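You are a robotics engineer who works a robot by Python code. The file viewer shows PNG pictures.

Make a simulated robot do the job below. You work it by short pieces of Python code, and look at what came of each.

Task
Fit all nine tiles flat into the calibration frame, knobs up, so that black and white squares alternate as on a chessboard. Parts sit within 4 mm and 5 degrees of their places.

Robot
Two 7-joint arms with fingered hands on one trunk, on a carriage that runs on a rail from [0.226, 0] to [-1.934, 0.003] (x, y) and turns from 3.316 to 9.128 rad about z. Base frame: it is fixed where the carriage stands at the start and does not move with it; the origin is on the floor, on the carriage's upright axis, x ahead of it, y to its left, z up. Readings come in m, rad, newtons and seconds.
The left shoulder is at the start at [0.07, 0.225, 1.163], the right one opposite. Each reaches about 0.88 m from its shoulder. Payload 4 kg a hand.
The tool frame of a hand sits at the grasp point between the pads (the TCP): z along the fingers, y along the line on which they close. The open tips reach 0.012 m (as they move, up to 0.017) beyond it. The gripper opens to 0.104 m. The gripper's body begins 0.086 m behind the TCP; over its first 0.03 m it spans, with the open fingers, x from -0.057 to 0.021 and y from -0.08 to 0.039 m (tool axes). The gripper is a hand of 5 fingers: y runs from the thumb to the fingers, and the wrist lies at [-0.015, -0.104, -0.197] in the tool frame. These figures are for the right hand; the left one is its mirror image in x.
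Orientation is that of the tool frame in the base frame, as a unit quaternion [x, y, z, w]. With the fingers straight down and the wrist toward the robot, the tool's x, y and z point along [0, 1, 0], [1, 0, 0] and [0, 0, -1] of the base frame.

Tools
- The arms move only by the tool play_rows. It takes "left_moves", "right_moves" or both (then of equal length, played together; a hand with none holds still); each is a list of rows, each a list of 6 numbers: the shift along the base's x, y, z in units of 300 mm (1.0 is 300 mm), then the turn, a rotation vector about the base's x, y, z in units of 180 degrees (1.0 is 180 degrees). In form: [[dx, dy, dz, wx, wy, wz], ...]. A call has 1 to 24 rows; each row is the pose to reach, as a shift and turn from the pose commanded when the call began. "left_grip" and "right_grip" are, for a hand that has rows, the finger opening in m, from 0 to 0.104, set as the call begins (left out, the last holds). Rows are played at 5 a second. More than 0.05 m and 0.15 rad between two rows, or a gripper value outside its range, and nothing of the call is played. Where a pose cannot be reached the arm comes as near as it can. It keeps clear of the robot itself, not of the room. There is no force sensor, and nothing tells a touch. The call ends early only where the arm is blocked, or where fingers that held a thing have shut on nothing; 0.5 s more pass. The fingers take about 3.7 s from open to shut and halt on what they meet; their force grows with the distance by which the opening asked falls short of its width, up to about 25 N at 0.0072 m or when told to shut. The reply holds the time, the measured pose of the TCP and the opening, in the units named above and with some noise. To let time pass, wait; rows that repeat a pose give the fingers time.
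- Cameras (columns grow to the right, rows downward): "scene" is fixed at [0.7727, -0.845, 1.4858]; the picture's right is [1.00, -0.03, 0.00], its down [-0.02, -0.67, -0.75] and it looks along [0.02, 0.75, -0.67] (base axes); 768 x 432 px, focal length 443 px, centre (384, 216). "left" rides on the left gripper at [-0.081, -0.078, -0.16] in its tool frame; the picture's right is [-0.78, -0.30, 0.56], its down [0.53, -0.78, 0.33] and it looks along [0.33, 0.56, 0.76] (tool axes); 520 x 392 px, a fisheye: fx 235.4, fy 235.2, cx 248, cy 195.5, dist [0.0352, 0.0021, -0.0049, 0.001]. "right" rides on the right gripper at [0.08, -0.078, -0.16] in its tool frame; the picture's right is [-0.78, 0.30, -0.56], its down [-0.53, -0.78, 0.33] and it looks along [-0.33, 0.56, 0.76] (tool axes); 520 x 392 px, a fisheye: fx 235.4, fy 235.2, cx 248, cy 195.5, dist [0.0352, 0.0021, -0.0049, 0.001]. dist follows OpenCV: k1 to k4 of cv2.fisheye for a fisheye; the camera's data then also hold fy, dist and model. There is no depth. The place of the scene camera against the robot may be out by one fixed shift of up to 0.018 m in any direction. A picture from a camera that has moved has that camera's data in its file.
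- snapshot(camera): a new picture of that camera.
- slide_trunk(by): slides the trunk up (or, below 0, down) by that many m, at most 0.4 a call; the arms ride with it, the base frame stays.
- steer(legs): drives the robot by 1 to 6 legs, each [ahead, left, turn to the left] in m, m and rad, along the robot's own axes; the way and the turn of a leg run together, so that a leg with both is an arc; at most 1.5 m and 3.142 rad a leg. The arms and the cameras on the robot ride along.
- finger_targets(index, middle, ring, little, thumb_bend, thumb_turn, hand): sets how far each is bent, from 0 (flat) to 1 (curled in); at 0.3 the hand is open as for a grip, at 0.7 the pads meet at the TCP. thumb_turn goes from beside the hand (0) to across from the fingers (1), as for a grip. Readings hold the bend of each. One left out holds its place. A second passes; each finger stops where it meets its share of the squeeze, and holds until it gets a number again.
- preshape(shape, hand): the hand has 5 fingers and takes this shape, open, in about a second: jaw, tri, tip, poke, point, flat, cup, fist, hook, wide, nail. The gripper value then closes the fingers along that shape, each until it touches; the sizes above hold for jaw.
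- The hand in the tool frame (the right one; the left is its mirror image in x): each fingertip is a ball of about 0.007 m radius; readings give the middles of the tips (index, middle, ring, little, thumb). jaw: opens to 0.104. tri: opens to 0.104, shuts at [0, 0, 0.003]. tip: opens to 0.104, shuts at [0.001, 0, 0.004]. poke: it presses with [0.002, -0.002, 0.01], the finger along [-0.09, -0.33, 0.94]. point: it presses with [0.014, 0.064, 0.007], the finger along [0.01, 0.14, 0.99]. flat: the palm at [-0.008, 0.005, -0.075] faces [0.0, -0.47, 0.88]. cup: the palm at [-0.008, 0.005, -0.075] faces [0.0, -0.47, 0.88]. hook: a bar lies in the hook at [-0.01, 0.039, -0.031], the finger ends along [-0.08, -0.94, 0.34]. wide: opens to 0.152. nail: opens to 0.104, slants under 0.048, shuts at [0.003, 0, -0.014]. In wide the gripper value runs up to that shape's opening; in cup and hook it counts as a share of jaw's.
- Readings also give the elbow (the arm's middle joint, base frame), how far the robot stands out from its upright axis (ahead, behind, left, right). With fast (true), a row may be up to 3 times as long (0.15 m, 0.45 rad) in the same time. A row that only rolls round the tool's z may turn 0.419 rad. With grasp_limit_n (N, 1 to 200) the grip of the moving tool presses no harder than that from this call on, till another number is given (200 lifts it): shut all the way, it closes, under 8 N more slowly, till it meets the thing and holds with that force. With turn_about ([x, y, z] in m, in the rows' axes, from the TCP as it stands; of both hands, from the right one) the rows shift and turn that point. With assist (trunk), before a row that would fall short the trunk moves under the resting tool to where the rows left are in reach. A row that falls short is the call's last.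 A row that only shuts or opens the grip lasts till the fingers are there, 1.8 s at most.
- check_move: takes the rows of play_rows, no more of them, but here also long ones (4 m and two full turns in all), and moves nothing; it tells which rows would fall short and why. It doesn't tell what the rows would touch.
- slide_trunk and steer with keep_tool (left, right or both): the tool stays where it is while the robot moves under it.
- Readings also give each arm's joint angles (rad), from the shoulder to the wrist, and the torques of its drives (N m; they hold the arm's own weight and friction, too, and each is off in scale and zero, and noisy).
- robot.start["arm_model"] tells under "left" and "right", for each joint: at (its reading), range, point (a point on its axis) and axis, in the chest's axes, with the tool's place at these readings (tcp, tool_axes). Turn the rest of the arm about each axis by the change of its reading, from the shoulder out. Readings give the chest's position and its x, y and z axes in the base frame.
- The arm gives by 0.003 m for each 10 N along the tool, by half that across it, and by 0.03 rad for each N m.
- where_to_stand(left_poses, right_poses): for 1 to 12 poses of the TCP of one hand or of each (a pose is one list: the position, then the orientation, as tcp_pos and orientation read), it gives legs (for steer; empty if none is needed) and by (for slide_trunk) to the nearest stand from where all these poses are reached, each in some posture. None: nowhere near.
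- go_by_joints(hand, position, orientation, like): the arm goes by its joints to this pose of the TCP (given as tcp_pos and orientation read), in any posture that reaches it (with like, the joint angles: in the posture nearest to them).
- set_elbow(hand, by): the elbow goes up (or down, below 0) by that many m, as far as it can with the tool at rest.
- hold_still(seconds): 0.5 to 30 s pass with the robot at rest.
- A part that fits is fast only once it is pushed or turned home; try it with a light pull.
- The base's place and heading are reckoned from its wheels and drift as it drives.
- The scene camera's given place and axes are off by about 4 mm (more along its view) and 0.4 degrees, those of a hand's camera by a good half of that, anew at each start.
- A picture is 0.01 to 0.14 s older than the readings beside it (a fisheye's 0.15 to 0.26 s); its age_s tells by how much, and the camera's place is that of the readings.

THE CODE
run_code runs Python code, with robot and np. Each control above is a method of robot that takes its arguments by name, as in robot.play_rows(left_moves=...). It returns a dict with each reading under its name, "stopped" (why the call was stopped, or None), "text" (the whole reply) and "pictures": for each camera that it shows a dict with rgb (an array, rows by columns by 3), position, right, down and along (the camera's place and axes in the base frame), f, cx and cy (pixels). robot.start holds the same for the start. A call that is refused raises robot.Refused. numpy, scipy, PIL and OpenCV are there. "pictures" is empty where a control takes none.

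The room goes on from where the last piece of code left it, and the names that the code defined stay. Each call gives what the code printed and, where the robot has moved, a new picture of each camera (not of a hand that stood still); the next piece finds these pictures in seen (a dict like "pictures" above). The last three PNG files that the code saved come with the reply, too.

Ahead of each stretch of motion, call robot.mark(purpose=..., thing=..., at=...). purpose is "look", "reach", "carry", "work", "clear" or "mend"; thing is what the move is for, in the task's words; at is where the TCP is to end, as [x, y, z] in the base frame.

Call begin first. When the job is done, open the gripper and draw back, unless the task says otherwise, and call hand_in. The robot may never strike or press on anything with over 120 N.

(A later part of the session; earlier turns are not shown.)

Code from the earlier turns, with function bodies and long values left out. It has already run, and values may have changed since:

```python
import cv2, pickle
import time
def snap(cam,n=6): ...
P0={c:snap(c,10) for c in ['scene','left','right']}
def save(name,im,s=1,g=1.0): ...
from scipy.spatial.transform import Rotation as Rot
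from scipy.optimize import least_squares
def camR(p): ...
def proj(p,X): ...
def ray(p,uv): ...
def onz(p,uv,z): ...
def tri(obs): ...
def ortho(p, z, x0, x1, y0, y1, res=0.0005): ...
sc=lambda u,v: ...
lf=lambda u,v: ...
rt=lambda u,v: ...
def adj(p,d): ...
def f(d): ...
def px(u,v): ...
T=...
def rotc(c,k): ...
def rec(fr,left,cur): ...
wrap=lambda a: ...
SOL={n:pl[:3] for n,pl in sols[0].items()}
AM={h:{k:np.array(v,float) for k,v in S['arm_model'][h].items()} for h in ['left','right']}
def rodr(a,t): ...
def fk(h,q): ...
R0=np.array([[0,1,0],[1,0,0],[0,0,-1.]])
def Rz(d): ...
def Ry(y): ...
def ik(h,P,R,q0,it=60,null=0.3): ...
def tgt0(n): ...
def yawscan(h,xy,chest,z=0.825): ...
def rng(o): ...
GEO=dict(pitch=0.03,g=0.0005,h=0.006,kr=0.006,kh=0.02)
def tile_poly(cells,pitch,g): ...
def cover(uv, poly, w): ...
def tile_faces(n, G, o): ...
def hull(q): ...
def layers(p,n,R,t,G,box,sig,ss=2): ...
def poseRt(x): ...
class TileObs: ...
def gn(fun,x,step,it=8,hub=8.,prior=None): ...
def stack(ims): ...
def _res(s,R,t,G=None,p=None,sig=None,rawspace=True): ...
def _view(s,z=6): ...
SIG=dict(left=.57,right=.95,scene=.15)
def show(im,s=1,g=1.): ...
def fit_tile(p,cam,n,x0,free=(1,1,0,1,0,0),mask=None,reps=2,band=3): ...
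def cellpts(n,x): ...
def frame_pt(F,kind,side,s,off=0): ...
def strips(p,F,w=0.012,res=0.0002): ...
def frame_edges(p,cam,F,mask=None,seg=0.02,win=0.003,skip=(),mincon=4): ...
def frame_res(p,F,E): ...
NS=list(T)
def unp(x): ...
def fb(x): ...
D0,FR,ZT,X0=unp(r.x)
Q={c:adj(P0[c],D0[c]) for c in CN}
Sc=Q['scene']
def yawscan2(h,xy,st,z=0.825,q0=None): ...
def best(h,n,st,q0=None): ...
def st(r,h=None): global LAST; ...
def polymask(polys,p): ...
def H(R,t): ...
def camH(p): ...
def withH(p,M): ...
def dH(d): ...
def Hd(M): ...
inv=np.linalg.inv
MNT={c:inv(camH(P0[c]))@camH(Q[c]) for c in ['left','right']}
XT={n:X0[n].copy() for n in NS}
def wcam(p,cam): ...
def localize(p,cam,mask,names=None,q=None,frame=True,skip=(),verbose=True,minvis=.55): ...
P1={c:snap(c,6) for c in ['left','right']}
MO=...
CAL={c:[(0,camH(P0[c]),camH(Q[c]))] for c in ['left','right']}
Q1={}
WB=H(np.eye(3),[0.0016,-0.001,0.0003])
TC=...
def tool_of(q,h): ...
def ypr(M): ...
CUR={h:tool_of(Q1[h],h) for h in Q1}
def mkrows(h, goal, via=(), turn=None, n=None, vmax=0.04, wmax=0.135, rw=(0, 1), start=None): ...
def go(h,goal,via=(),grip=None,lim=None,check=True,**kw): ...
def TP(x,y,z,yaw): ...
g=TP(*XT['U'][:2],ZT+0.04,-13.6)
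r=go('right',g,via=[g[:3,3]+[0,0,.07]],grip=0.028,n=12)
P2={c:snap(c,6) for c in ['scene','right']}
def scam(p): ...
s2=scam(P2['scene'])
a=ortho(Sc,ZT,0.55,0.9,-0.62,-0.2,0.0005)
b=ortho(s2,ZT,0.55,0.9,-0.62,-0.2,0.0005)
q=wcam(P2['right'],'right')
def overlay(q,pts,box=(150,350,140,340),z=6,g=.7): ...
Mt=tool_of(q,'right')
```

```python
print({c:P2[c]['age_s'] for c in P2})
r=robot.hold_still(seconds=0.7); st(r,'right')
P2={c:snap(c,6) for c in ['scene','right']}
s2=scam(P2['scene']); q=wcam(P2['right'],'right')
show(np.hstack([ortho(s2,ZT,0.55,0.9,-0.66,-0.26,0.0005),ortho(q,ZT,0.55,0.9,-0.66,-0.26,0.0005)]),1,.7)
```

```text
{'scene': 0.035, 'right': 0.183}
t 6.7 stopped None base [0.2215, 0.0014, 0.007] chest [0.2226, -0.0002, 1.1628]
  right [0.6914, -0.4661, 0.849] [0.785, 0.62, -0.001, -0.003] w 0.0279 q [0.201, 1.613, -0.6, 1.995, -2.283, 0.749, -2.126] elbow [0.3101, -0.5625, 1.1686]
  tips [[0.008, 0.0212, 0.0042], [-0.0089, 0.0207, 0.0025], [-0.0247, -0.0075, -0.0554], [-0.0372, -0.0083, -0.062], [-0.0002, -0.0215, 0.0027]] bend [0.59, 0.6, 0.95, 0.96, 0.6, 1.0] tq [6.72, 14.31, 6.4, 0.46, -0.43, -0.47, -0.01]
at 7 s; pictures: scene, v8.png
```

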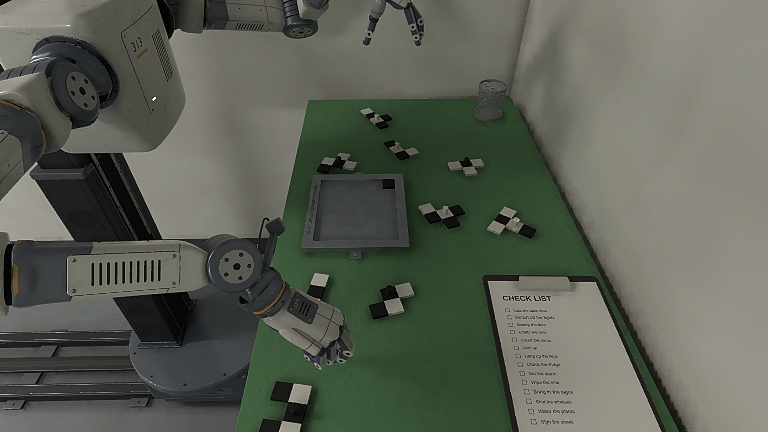

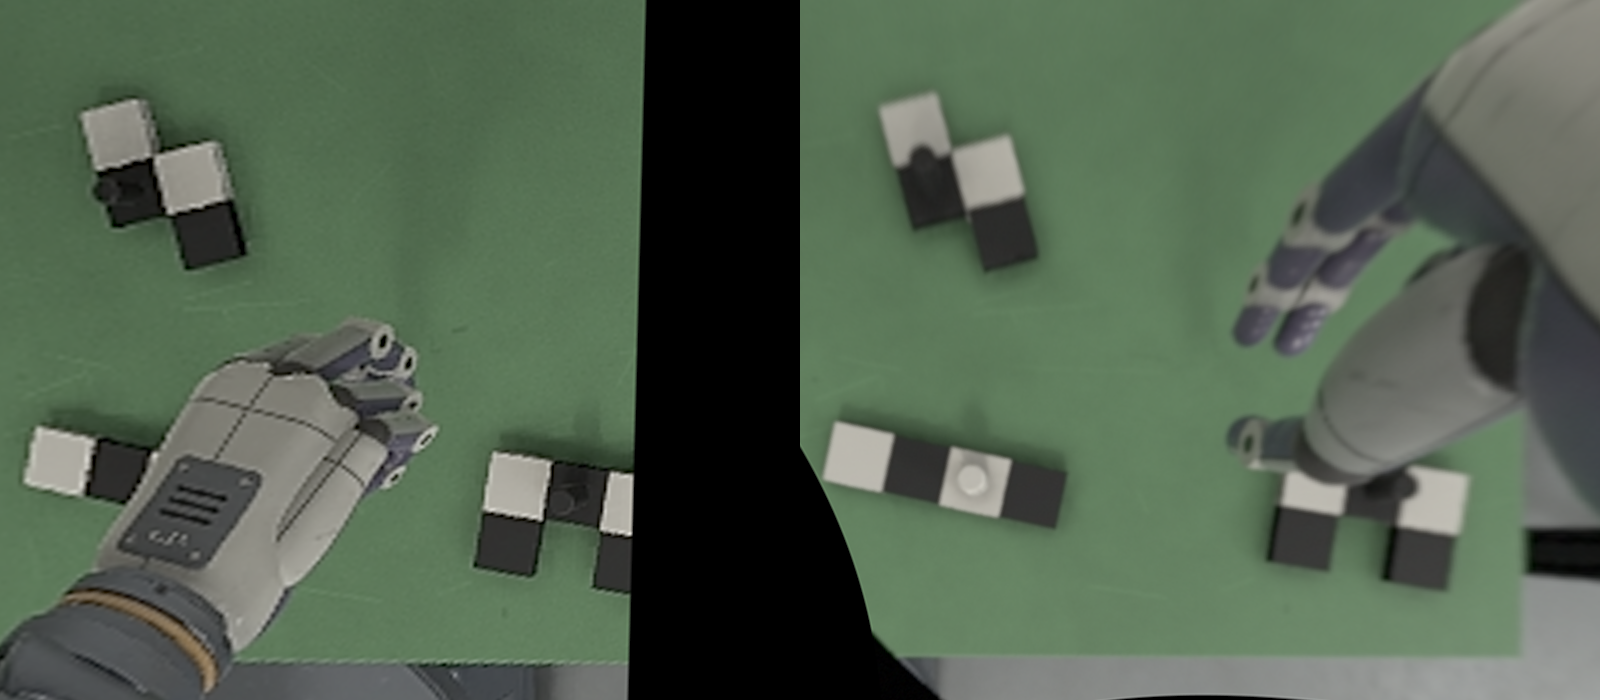

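```python
P2={c:snap(c,6) for c in ['scene','right']}; s2=scam(P2['scene'])
MH={'right':polymask([[(228,212),(243,180),(268,160),(300,146),(335,146),(425,226),(520,232),(520,392),(360,392),(352,335),(325,300),(320,278),(292,288),(275,297),(250,288),(226,281),(217,255),(228,243),(252,248),(258,232),(238,228)]],P2['right'])}
q,obs,E=localize(P2['right'],'right',MH['right'],names=['S','I'])
x,e,sd,ob=fit_tile(q,'right','U',[0.652,-0.548,ZT,-7,0,0],mask=MH['right']); print(x,e,sd)
xs,e,sd,ob2=fit_tile(s2,'scene','U',x); print(xs,e,sd)
XT['U']=x; Q2=q
CAL['right'].append((1,camH(P2['right']),camH(q)))
Mt=tool_of(q,'right'); print(ypr(Mt))
show(overlay(q,[(Mt[:3,:3]@t+Mt[:3,3],0.0065) for t in np.array(LAST['right_fingertips'])[[0,1,4]]],box=(205,295,185,290),z=10))
# close look at the tile geometry
V=[]
for n in ['I','S','U']:
    x=np.r_[XT[n],0.0005,0.0065,0.006,0.016,.95]
    ob=TileObs(q,n,*poseRt(x),x[10],mask=MH['right'],band=4)
    x,e,sd=gn(lambda x:ob.res(*poseRt(x),dict(pitch=.03,g=x[6],h=x[7],kr=x[8],kh=x[9]),sig=x[10]),x,[1e-4,1e-4,2e-4,.1,0,0,5e-5,1e-4,1e-4,2e-4,.02],it=12); print(n,x[:4],x[6:10]*1e3,x[10],e); V.append(ob.view(3))
show(stack(V))
```

```text
right tiles [('S', 2.4, 0.05), ('I', 4.2, 0.16)] edges 2 0.06 shift mm [-2.1235 -0.4207 -0.7715] rot mrad [ 0.3847 -0.2016 -0.8729]
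[  0.6529  -0.5471   0.8097 -10.0085   0.       0.    ] 4.418937665271251 [0.   0.   0.   0.06 0.   0.  ]
[ 0.6525 -0.5476  0.8097 -9.7983  0.      0.    ] 8.174304462266889 [0.0001 0.0001 0.     0.1112 0.     0.    ]
[  0.691   -0.4677   0.8491 -13.4155   0.1772   0.2556]
I [  0.6569  -0.3476   0.8093 -12.225 ] [ 0.4416 28.2485  6.0617 13.9488] 0.9005880013604289 4.205706562910193
S [ 0.8054 -0.3252  0.8083 14.4631] [ 0.3165  6.7013  6.5306 15.9923] 0.9226862832601065 2.0751533930735535
U [ 0.6529 -0.5465  0.8105 -9.8441] [ 0.8847  9.2316  6.4217 15.9973] 0.956852872940068 3.5075343092197326
at 7 s; pictures: v9.png, v10.png
```

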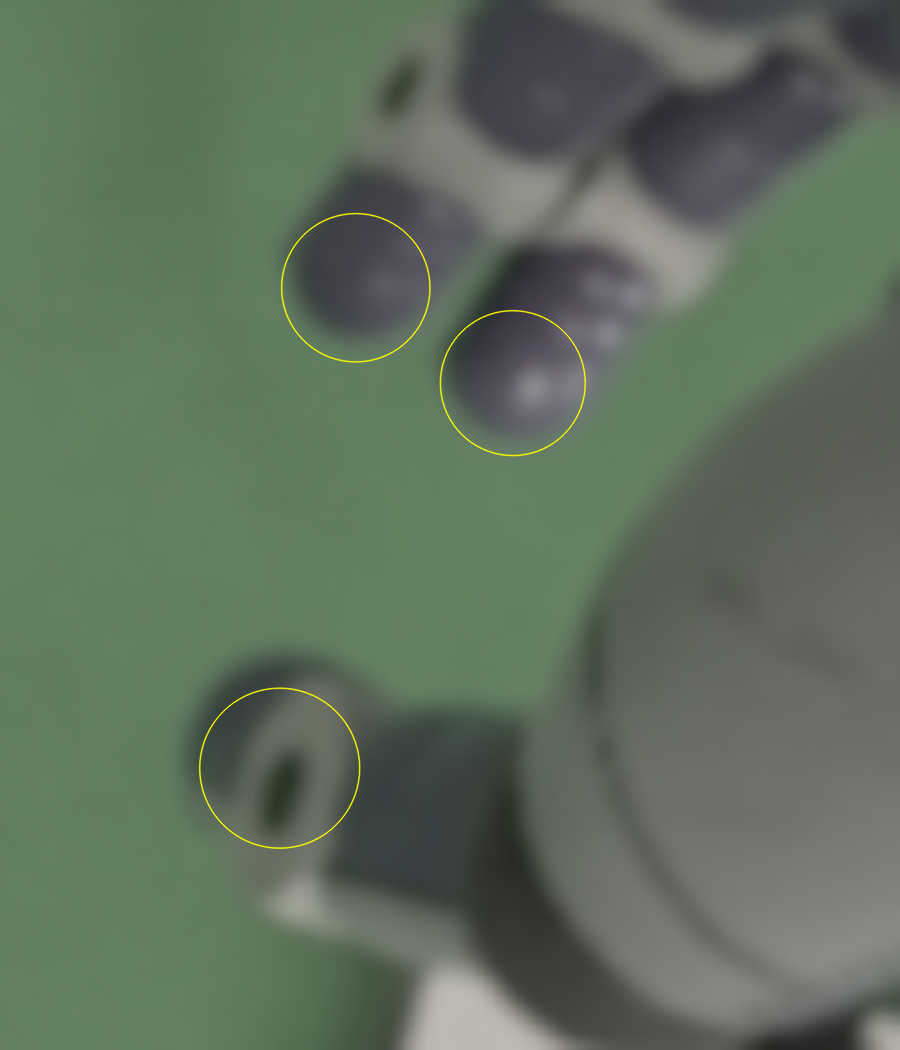

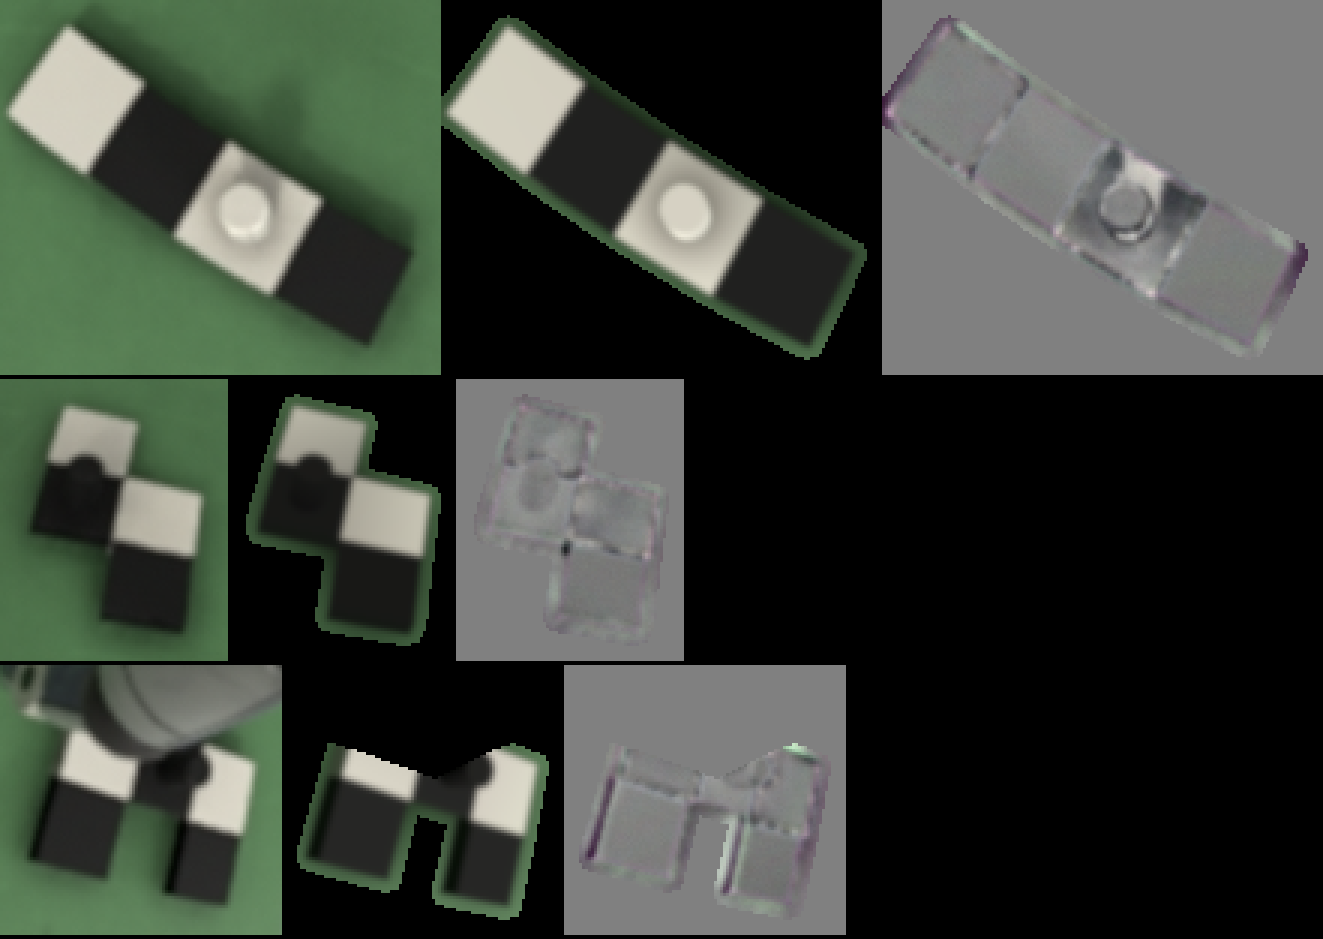

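```python
MNT['right']=MNT['right']@H(np.eye(3),[-0.0005,0.0013,0])
CUR['right']=tool_of(Q2,'right'); print(ypr(CUR['right']))
KN={'right':np.array([-0.0004,0.0018,0.014]),'left':np.array([0.0004,0.0018,0.014])}  # foot of the knob in the tool frame
def grasp_pose(h,n,yaw): R=Ry(yaw); return H(R,XT[n][:3]-R@KN[h])
g=grasp_pose('right','U',-15)
robot.mark(purpose='reach',thing='U-shaped tile',at=g[:3,3].round(3).tolist())
r=go('right',g,via=[g[:3,3]+[0,0,.035],g[:3,3]+[0,0,.03]],n=9)
p=snap('right'); q,obs,E=localize(p,'right',MH['right'],names=['S','I','U'])
Mt=tool_of(q,'right'); print(ypr(Mt),ypr(g)); print('knob in tool',(inv(Mt)@np.r_[XT['U'][:3],1])*1e3)
def outline(n,x):
    R,t=poseRt(x); P=tile_poly(T[n]['c'],.03,GEO['g'])[0]; return np.c_[P,np.zeros(len(P))]@R.T+t
show(overlay(q,[(Mt[:3,:3]@t+Mt[:3,3],0.0065) for t in np.array(LAST['right_fingertips'])[[0,1,4]]]+[(outline('U',XT['U']),None)],z=5))
```

```text
[  0.6922  -0.4677   0.8498 -13.4155   0.1772   0.2556]
9 rows t 8.9 stopped None base [0.2215, 0.0014, 0.007] chest [0.2227, -0.0002, 1.1628]
  right [0.6496, -0.545, 0.8231] [0.794, 0.608, -0.001, 0.004] w 0.0279 q [0.185, 1.787, -0.843, 1.883, -2.33, 0.398, -2.026] elbow [0.2985, -0.5577, 1.2222]
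  tips [[0.008, 0.0212, 0.0042], [-0.0089, 0.0207, 0.0025], [-0.0247, -0.0075, -0.0554], [-0.0372, -0.0083, -0.062], [-0.0002, -0.0215, 0.0027]] bend [0.59, 0.6, 0.95, 0.96, 0.6, 1.0] tq [5.17, 14.86, 5.59, -0.61, -0.19, -0.29, -0.04]
right tiles [('S', 3.5, 0.15), ('U', 5.0, 0.1)] edges 0  shift mm [-1.1076  2.1124  1.9762] rot mrad [-3.5907  3.8544 -2.6563]
[  0.6503  -0.5457   0.8266 -15.225   -0.5929  -0.0864] [  0.6513  -0.5463   0.8237 -15.       0.       0.    ]
knob in tool [  -0.5187    2.7948   16.8456 1000.    ]
at 9 s; pictures: scene, right, v11.png
```

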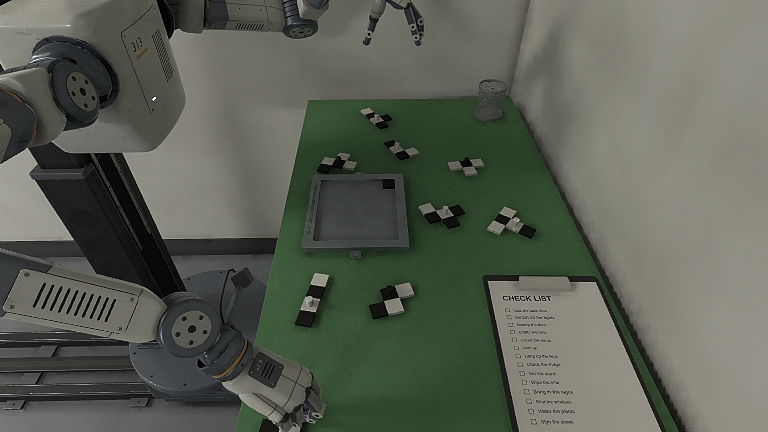

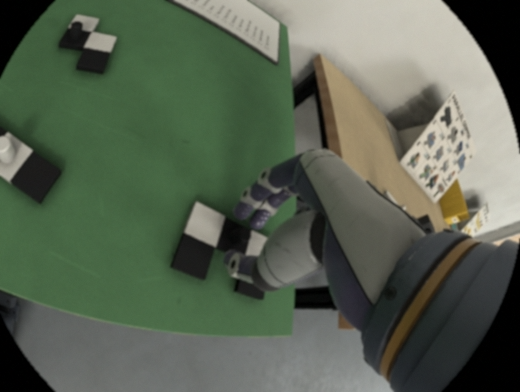

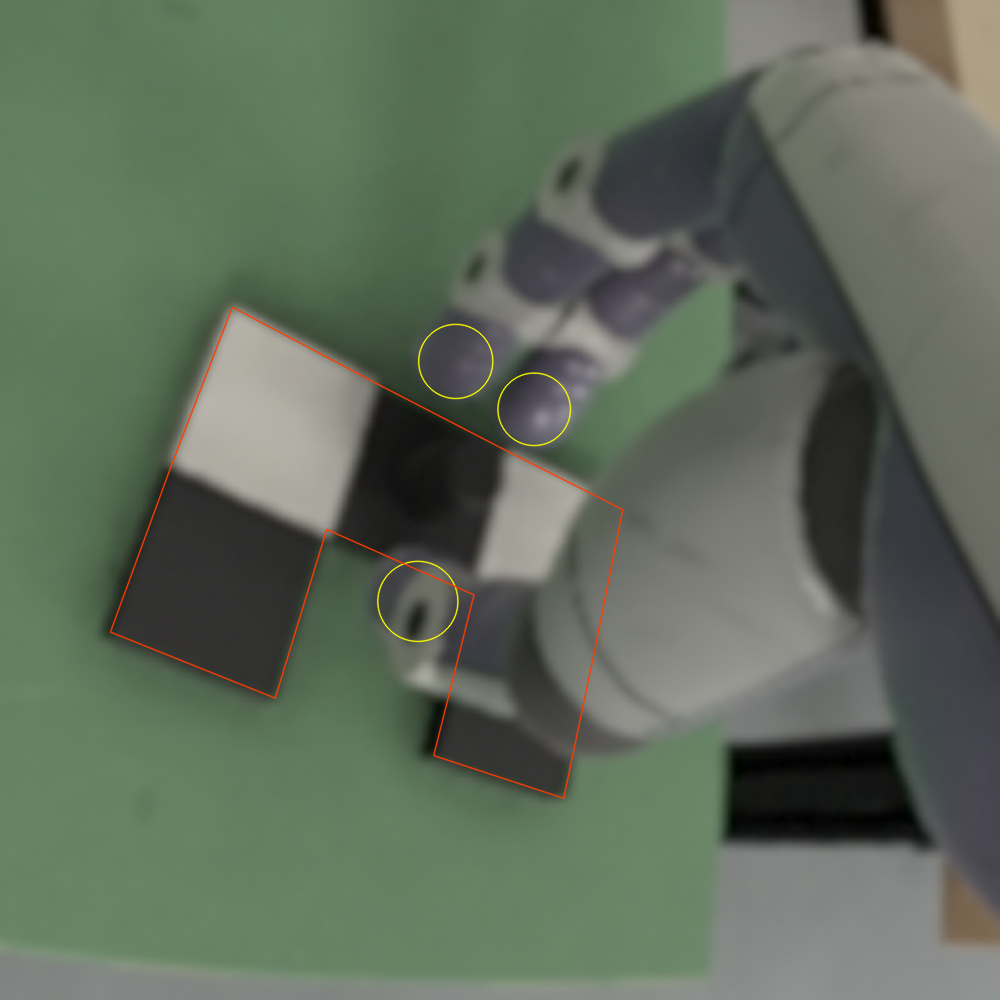

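```python
def settle():
    global LAST
    LAST=robot.hold_still(seconds=0.5)
settle()
p=snap('right'); q,obs,E=localize(p,'right',MH['right'],names=['S','I','U'],minvis=.4)
Mt=tool_of(q,'right'); print(ypr(Mt),ypr(g),ypr(tool_of(wcam(p,'right'),'right'))); print('knob in tool',(inv(Mt)@np.r_[XT['U'][:3],1])*1e3)
x,e,sd,ob=fit_tile(q,'right','U',XT['U'],(1,1,1,1,1,1),mask=MH['right']); print(x,e,sd); show(ob.view(4))
```

```text
right tiles [('S', 3.6, 0.16), ('U', 5.5, 0.12)] edges 0  shift mm [-0.4547  2.4318  1.3121] rot mrad [-3.66    4.0678 -2.9615]
[  0.651   -0.5452   0.8259 -15.2464  -0.5996  -0.0633] [  0.6513  -0.5463   0.8237 -15.       0.       0.    ] [  0.6524  -0.5469   0.8245 -15.078   -0.3893  -0.2978]
knob in tool [  -1.1551    2.3009   16.1742 1000.    ]
[ 0.6528 -0.5469  0.8098 -9.6447  1.2529 -0.2687] 5.342132251819911 [0.0001 0.0001 0.0003 0.1026 0.3354 0.2713]
at 9 s; pictures: scene, v12.png
```

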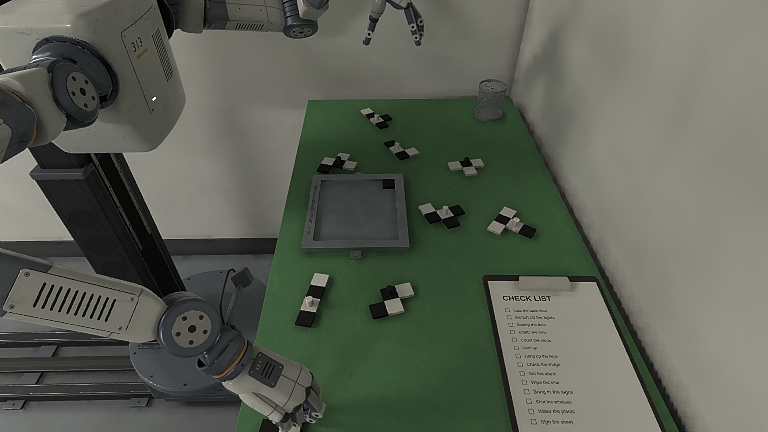

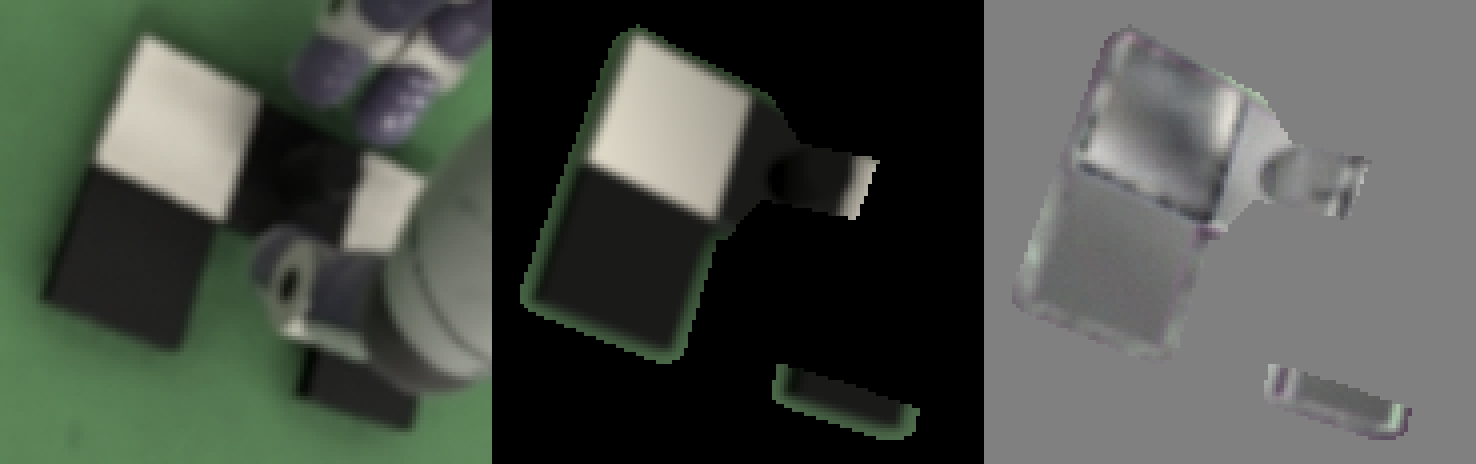

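```python
CLS=['bg','Wt','Bt','Ws','Bs','k']
def _res2(s,R,t,G=None,p=None,sig=None):
    G=G or GEO; p=p or s.p; sig=sig or s.sig
    L=layers(p,s.n,R,t,G,s.box,sig); Z=np.zeros(s.m.shape,np.float32); C={c:Z.copy() for c in CLS}
    for l,c in L.items(): C['k' if l[0]=='k' else l[:2]]+=c
    C['bg']=np.clip(1-sum(C.values()),0,1); A=np.stack([C[c] for c in CLS],-1); K=len(CLS)
    if not hasattr(s,'wt'):
        s.wt=(((cv2.GaussianBlur(s.raw.mean(2),(0,0),.7)+15)/128)**(1-s.gam)/s.gam).astype(np.float32)
        s.e=s.m&(cv2.dilate((A.max(2)<.9).astype(np.uint8),np.ones((3,3),np.uint8),iterations=s.eb)>0)
        s.imf=s.im.astype(np.float32)
    w2=s.wt**2*s.m; ws=s.win; bl=lambda a:cv2.GaussianBlur(a,(0,0),ws,borderType=cv2.BORDER_CONSTANT)[s.e]
    N=int(s.e.sum()); M=np.zeros((N,K,K)); b=np.zeros((N,K,3))
    for i in range(K):
        aw=A[...,i]*w2
        for j in range(i,K): M[:,i,j]=M[:,j,i]=bl(aw*A[...,j])
        b[:,i]=bl(aw[...,None]*s.imf)
    Am=(A*s.wt[...,None])[s.m].astype(float); Rg=np.zeros((2,K)); Rg[0,3]=1; Rg[0,1]=-.5; Rg[1,4]=1; Rg[1,2]=-.5; Rg[1]*=3
    cg=np.linalg.solve(Am.T@Am+Rg.T@Rg*.3+1e-5*np.eye(K),Am.T@(s.im*s.wt[...,None])[s.m])
    lam=np.array([1e-4,1e-4,3e-2,1e-2,2e-1,1e-3])
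    co=np.linalg.solve(M+np.diag(lam),b+lam[:,None]*cg); s.fit=np.einsum('nk,nkc->nc',A[s.e],co)
    return ((s.fit-s.im[s.e])*s.wt[s.e][:,None]).ravel()
def _view2(s,z=6):
    f=np.zeros_like(s.im); f[s.e]=128*(np.clip(s.fit,0,None)/128)**(1/s.gam); d=np.full_like(f,128); d[s.e]=128+4*(f-s.raw)[s.e]
    return cv2.resize(np.hstack([s.raw*1.3,f*1.3,d]).astype(np.float32),None,fx=z,fy=z,interpolation=cv2.INTER_NEAREST)
class TileObs2(TileObs):
    res=_res2; view=_view2; win=3.5; eb=1
def fine(p,cam,n,x0,free=(1,1,1,1,1,1),mask=None,win=3.5):
    x=np.array(x0,float); stp=np.array([5e-5,5e-5,1e-4,.06,.1,.1])*np.array(free)
    for rep in range(2):
        ob=TileObs2(p,n,*poseRt(x),SIG[cam],mask=mask,gam=1.3 if cam=='scene' else None,band=4); ob.win=win
        x,e,sd=gn(lambda x:ob.res(*poseRt(x)),x,stp,it=10,hub=4)
    return x,e,sd,ob
t0=time.time()
for win in (2.5,3.5,5):
    x,e,sd,ob=fine(q,'right','U',XT['U'],mask=MH['right'],win=win); print(win,x,e,sd)
    for n in 'ISU':
        x,e,sd,ob2=fine(Q2,'right',n,XT[n],mask=MH['right'],win=win); print('  ',n,x-XT[n],e,sd)
print(time.time()-t0); show(ob.view(4))
for cam,qq,n,mk in [('right',q,'U',MH['right']),('right',Q2,'S',MH['right']),('right',Q2,'U',MH['right']),('right',Q2,'I',MH['right']),('right',Q1['right'],'Fb',None),('left',Q1['left'],'Fb',None),('left',Q1['left'],'T4',None),('left',Q1['left'],'T5',None),('left',Q1['left'],'L',None),('left',Q1['left'],'Fa',None)]:
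    x=np.r_[XT[n],0.0005,0.0065,0.006,0.016,SIG[cam]]
    ob=TileObs2(qq,n,*poseRt(x),x[10],mask=mk,band=4)
    x,e,sd=gn(lambda x:ob.res(*poseRt(x),dict(pitch=.03,g=x[6],h=x[7],kr=x[8],kh=x[9]),sig=x[10]),x,[1e-4,1e-4,2e-4,.1,0,0,5e-5,1e-4,1e-4,2e-4,.02],it=12,hub=4); print(cam,n,x[:4]-XT[n][:4],x[6:10]*1e3,sd[6:8]*1e3,x[10].round(2),e.round(2))
```

```text
2.5 [ 0.6523 -0.5467  0.8113 -9.9331 -0.5975 -0.4315] 1.8303323376585983 [0.     0.0001 0.0001 0.0562 0.1438 0.1376]
   I [ 0.0001  0.0001 -0.0003  0.1303 -0.0016  0.0292] 2.5408689634825685 [0.     0.     0.0002 0.03   0.1484 0.1684]
   S [-0.0003 -0.0001  0.0004  0.0658  0.1812  0.4601] 1.6506393540966384 [0.0002 0.     0.0002 0.068  0.1074 0.0909]
   U [-0.      0.0014  0.0017  0.3365  0.7716 -0.5601] 1.723971055430038 [0.     0.0001 0.0002 0.034  0.0718 0.113 ]
3.5 [ 0.6524 -0.5466  0.8113 -9.9159 -0.5872 -0.4123] 2.326185496796533 [0.0001 0.0001 0.0001 0.0654 0.1723 0.1584]
   I [ 0.0001  0.     -0.0002  0.1328 -0.108  -0.012 ] 3.1743095195470348 [0.     0.     0.0002 0.0347 0.1644 0.1956]
   S [-0.0004 -0.0001  0.0006  0.0583  0.1843  0.4599] 1.9151374136236872 [0.0002 0.     0.0002 0.0707 0.1123 0.0959]
   U [-0.      0.0014  0.0018  0.3466  0.7653 -0.6168] 2.0699081386995313 [0.     0.0002 0.0002 0.0371 0.0789 0.1206]
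5 [ 0.6524 -0.5467  0.8112 -9.8832 -0.5744 -0.4204] 3.014547186155495 [0.0001 0.0001 0.0002 0.0812 0.2143 0.1938]
   I [ 0.0001  0.      0.      0.1277 -0.2129 -0.0508] 3.9429171101185143 [0.0001 0.     0.0003 0.0415 0.1959 0.2444]
   S [-0.0004 -0.0001  0.0006  0.0725  0.2612  0.4439] 2.212267394325762 [0.0002 0.     0.0002 0.0763 0.1236 0.1078]
   U [-0.      0.0014  0.0018  0.3484  0.736  -0.693 ] 2.487661099295366 [0.     0.0002 0.0002 0.0413 0.0878 0.1342]
12.050222396850586
right U [-0.0007  0.0009  0.0021  0.2338] [ 0.6202  7.1489  6.0335 16.8858] [0.0438 0.2859] 0.99 2.15
right S [ 0.0004  0.0001 -0.0006  0.0968] [ 0.406   6.8597  6.5591 15.8816] [0.0358 0.148 ] 0.91 1.73
right U [0.     0.0008 0.001  0.2918] [ 0.8452  7.6675  6.3941 15.9461] [0.0384 0.131 ] 0.94 1.83
right I [ 0.0002  0.0001 -0.0005  0.161 ] [ 0.4313  8.6916  6.0008 13.2294] [0.0244 1.4366] 0.86 2.88
right Fb [-0.0002 -0.0002  0.0001  0.1473] [ 0.4014  6.604   6.3535 16.5322] [0.0918 0.3906] 0.86 2.48
left Fb [-0.0001 -0.0001  0.0003  0.3045] [ 0.4575  8.0564  8.5242 12.3474] [0.1122 1.318 ] 0.48 3.85
left T4 [-0.002  -0.0001  0.0032 -0.1294] [ 0.8497  6.1476 10.9996  8.5141] [0.1062 0.4703] 0.59 2.34
left T5 [-0.001   0.0006  0.0012 -0.1496] [ 0.6319  6.8472  6.233  16.374 ] [0.1239 0.7744] 0.47 4.35
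left L [ 0.0001  0.0002 -0.0004 -0.0415] [ 0.5242  8.0845  5.3868 19.3837] [0.1073 1.4486] 0.52 2.98
left Fa [ 0.0001 -0.      0.0017 -0.226 ] [ 0.6078 10.771   6.4585 14.4008] [0.054  2.0688] 0.43 2.04
at 9 s; pictures: v13.png
```

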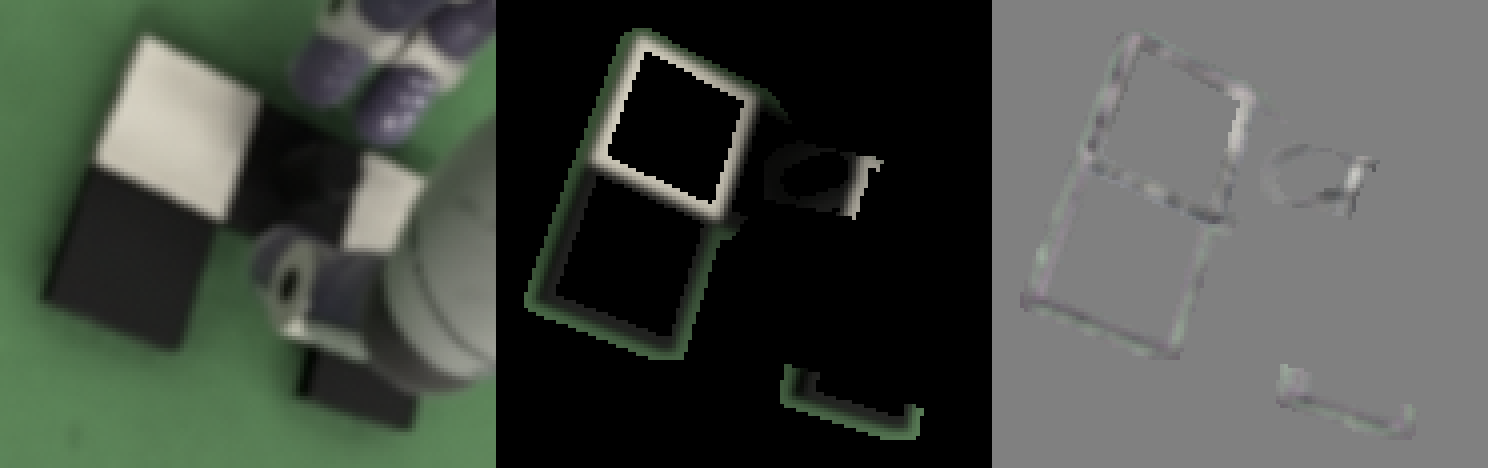

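```python
GEO['h']=0.007
def xH(x): return H(*poseRt(x))
def Hx(M):
    R=M[:3,:3]; y=np.degrees(np.arctan2(R[1,0]-R[0,1],R[0,0]+R[1,1])); return np.r_[M[:3,3],y,np.degrees(Rot.from_matrix(R@Rz(-y)).as_rotvec()[:2])]
def rel(Mt,x): v=Hx(H(R0,[0,0,0])@inv(Mt)@xH(x)); v[:3]*=1e3; return v.round(2)
x,e,sd,ob=fine(q,'right','U',XT['U'],mask=MH['right'],win=2.5); print('before',rel(Mt,x))
qb=q; pb=p
def grip(h,w,lim=None,n=1,d=(0,0,0)):
    a={h+'_moves':[[d[0]/.3,d[1]/.3,d[2]/.3,0,0,0]]*n,h+'_grip':w}
    if lim: a['grasp_limit_n']=lim
    r=robot.play_rows(**a); st(r,h); return r
robot.mark(purpose='reach',thing='U-shaped tile',at=g[:3,3].round(3).tolist())
r=grip('right',0.0,10)
settle(); st(LAST,'right')
p=snap('right'); q=withH(p,camH(qb)); print(Hd(inv(camH(pb))@camH(p)))
show(overlay(q,[(Mt[:3,:3]@t+Mt[:3,3],0.0065) for t in np.array(LAST['right_fingertips'])[[0,1,4]]]+[(outline('U',x),None)],z=5))
```

```text
before [  1.65  -0.85 -14.6    5.36   0.1   -0.3 ]
t 11.4 stopped None base [0.2215, 0.0014, 0.007] chest [0.2227, -0.0003, 1.1628]
  right [0.6496, -0.5449, 0.823] [0.794, 0.608, -0.001, 0.004] w 0.0063 q [0.185, 1.787, -0.843, 1.883, -2.33, 0.4, -2.026] elbow [0.2985, -0.5577, 1.2222]
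  tips [[0.0089, 0.0067, 0.0037], [-0.009, 0.0105, 0.0038], [-0.0245, -0.0068, -0.0601], [-0.0357, -0.0072, -0.0655], [-0.0001, -0.0103, 0.002]] bend [0.7, 0.67, 0.99, 1.0, 0.67, 1.0] tq [5.78, 14.95, 5.57, -0.7, -0.26, -0.42, -0.02]
t 11.9 stopped None base [0.2215, 0.0014, 0.007] chest [0.2227, -0.0002, 1.1628]
  right [0.6497, -0.5448, 0.8231] [0.794, 0.608, -0.001, 0.004] w 0.0055 q [0.185, 1.787, -0.843, 1.883, -2.33, 0.4, -2.026] elbow [0.2985, -0.5577, 1.2222]
  tips [[0.0091, 0.0063, 0.0047], [-0.009, 0.0105, 0.0038], [-0.025, -0.0069, -0.0639], [-0.0375, -0.0059, -0.07], [0.0004, -0.0096, 0.0031]] bend [0.7, 0.67, 1.0, 1.0, 0.67, 1.0] tq [5.36, 15.26, 5.51, -0.66, -0.27, -0.43, 0.04]
[-0.0001  0.      0.0001  0.0002  0.0002  0.0001]
at 12 s; pictures: scene, right, v14.png
```

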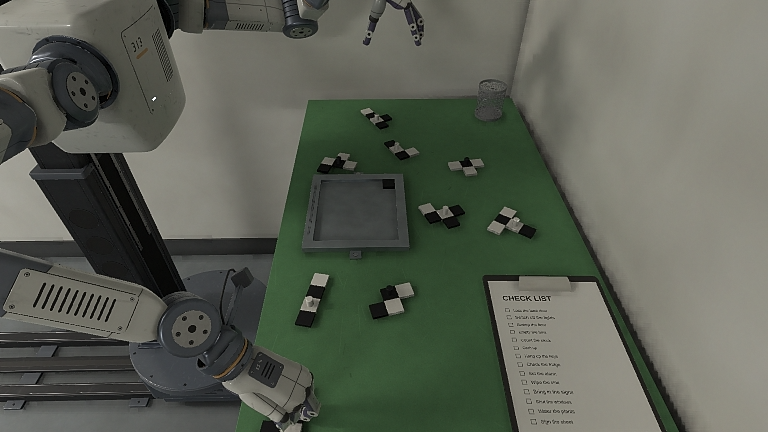

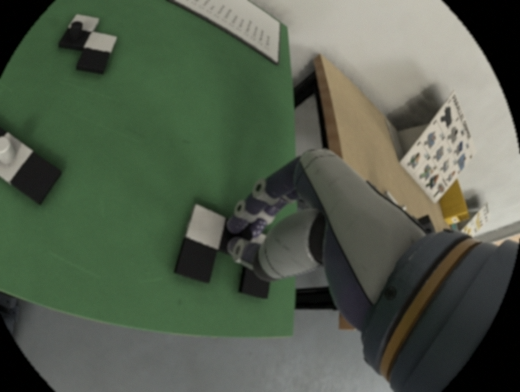

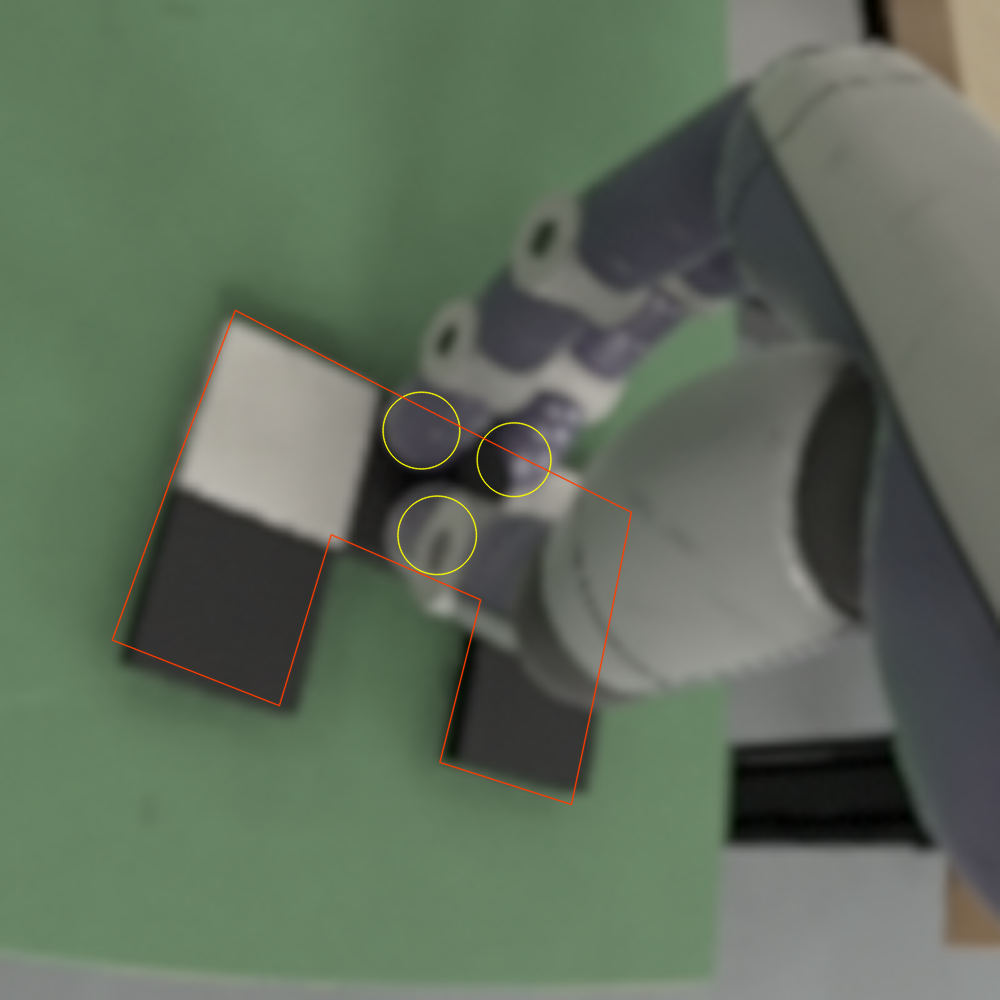

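```python
MC={'right':polymask([[(223,226),(225,218),(232,212),(232,204),(238,197),(249,193),(251,182),(262,176),(275,164),(300,149),(335,146),(425,226),(520,232),(520,392),(360,392),(352,335),(325,300),(320,270),(300,277),(276,283),(262,282),(250,273),(235,267),(228,258),(224,248),(226,237)]],p)}
xg,e,sd,ob=fit_tile(q,'right','U',x+[-.001,-.001,0,3,0,0],mask=MC['right']); xg,e,sd,ob=fine(q,'right','U',xg,mask=MC['right'],win=2.5); print('gripped',rel(Mt,xg),e,sd)
INH=inv(Mt)@xH(xg)
def target(n,z=None):
    i,j,k=SOL[n]; xy=FR[:2]+(Rz(FR[3])@[(i-2.5)*.03,(j-3)*.03,0])[:2]; return np.r_[xy,FR[2] if z is None else z,k*90+FR[3],0,0]
robot.mark(purpose='carry',thing='U-shaped tile',at=(target('U')[:3]+[0,0,.014]).round(3).tolist())
A=CUR['right'][:3,3]; g=TP(A[0]+.012,A[1]+.035,A[2]+.05,-14)
r=go('right',g,via=[A+[0,0,.035]],n=6)
settle(); p=snap('right'); q=wcam(p,'right'); Mt=tool_of(q,'right')
xg,e,sd,ob=fine(q,'right','U',Hx(Mt@INH),mask=MC['right'],win=2.5); print('lifted',rel(Mt,xg),e,sd); show(ob.view(4))
```

```text
gripped [  1.79  -1.46 -14.62   8.63   0.32   0.71] 1.6974468289208173 [0.     0.0001 0.0001 0.0557 0.161  0.1424]
6 rows t 13.4 stopped None base [0.2215, 0.0014, 0.007] chest [0.2227, -0.0002, 1.1628]
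  right [0.6622, -0.5087, 0.8725] [0.789, 0.615, 0.0, 0.004] w 0.0054 q [0.183, 1.852, -0.716, 2.004, -2.211, 0.515, -2.07] elbow [0.2943, -0.5576, 1.2445]
  tips [[0.0091, 0.0063, 0.0047], [-0.009, 0.0105, 0.0038], [-0.0251, -0.0049, -0.0653], [-0.0364, -0.0058, -0.0695], [0.0004, -0.0096, 0.0031]] bend [0.7, 0.67, 1.0, 1.0, 0.67, 1.0] tq [5.1, 14.77, 6.03, -1.18, -0.25, -0.49, -0.03]
lifted [  1.79  -1.03 -14.73   8.82   1.92   1.67] 1.5424708702247252 [0.     0.0001 0.0001 0.0412 0.1053 0.1154]
at 14 s; pictures: scene, right, v15.png
```

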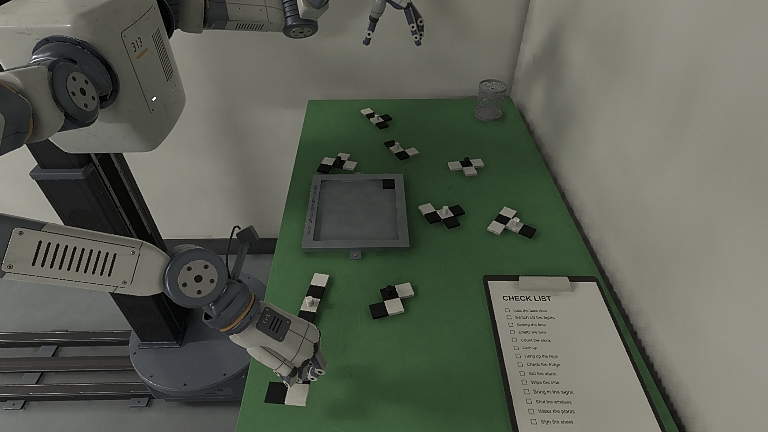

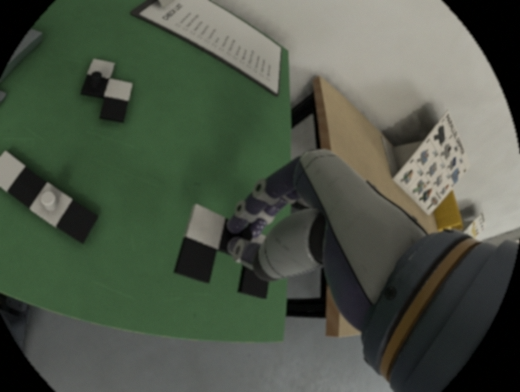

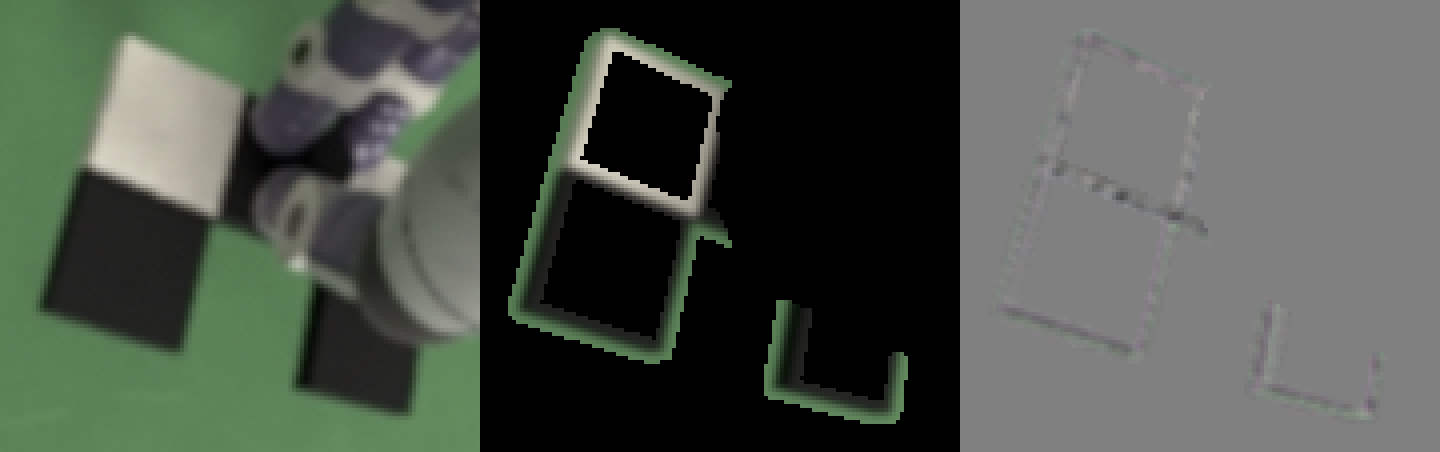

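```python
INH=inv(Mt)@xH(xg); pl=p
g=xH(target('U',FR[2]+0.012))@inv(INH); print(ypr(g))
A=CUR['right'][:3,3]; B=g[:3,3]
r=go('right',g,via=[np.r_[(A[:2]*2+B[:2])/3,.895],np.r_[B[:2],.89],np.r_[B[:2],.87]])
settle(); p=snap('right'); pL=snap('left'); pS=scam(snap('scene'))
q=wcam(p,'right'); Mt=tool_of(q,'right')
def frame_lines(F=None):
    F=FR if F is None else F; out=[]
    for kind in (0,1):
        for side in range(4):
            Lh=(F[5] if side%2==0 else F[4])+kind*F[6]; out.append((frame_pt(F,kind,side,np.linspace(-Lh,Lh,40)),None))
    return out
show(overlay(q,frame_lines()+[(outline('U',Hx(Mt@INH)),None)],box=(60,400,120,392),z=4))
```

```text
[ 0.8114 -0.0515  0.8421 -9.1056 -2.1645 -1.3424]
15 rows t 17.4 stopped None base [0.2215, 0.0014, 0.007] chest [0.2229, -0.0012, 1.1623]
  right [0.8117, -0.0488, 0.8417] [0.762, 0.647, -0.003, 0.024] w 0.0036 q [1.112, 0.398, -1.365, 1.703, -2.662, 1.557, -1.756] elbow [0.5802, -0.3353, 1.0233]
  tips [[0.0091, 0.0056, 0.0041], [-0.009, 0.0105, 0.0038], [-0.0251, -0.0049, -0.0653], [-0.0364, -0.0058, -0.0695], [0.0002, -0.01, 0.0026]] bend [0.7, 0.67, 1.0, 1.0, 0.68, 1.0] tq [16.04, -0.15, 6.34, 2.93, -0.89, -0.26, 0.05]
at 18 s; pictures: scene, right, v16.png
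```

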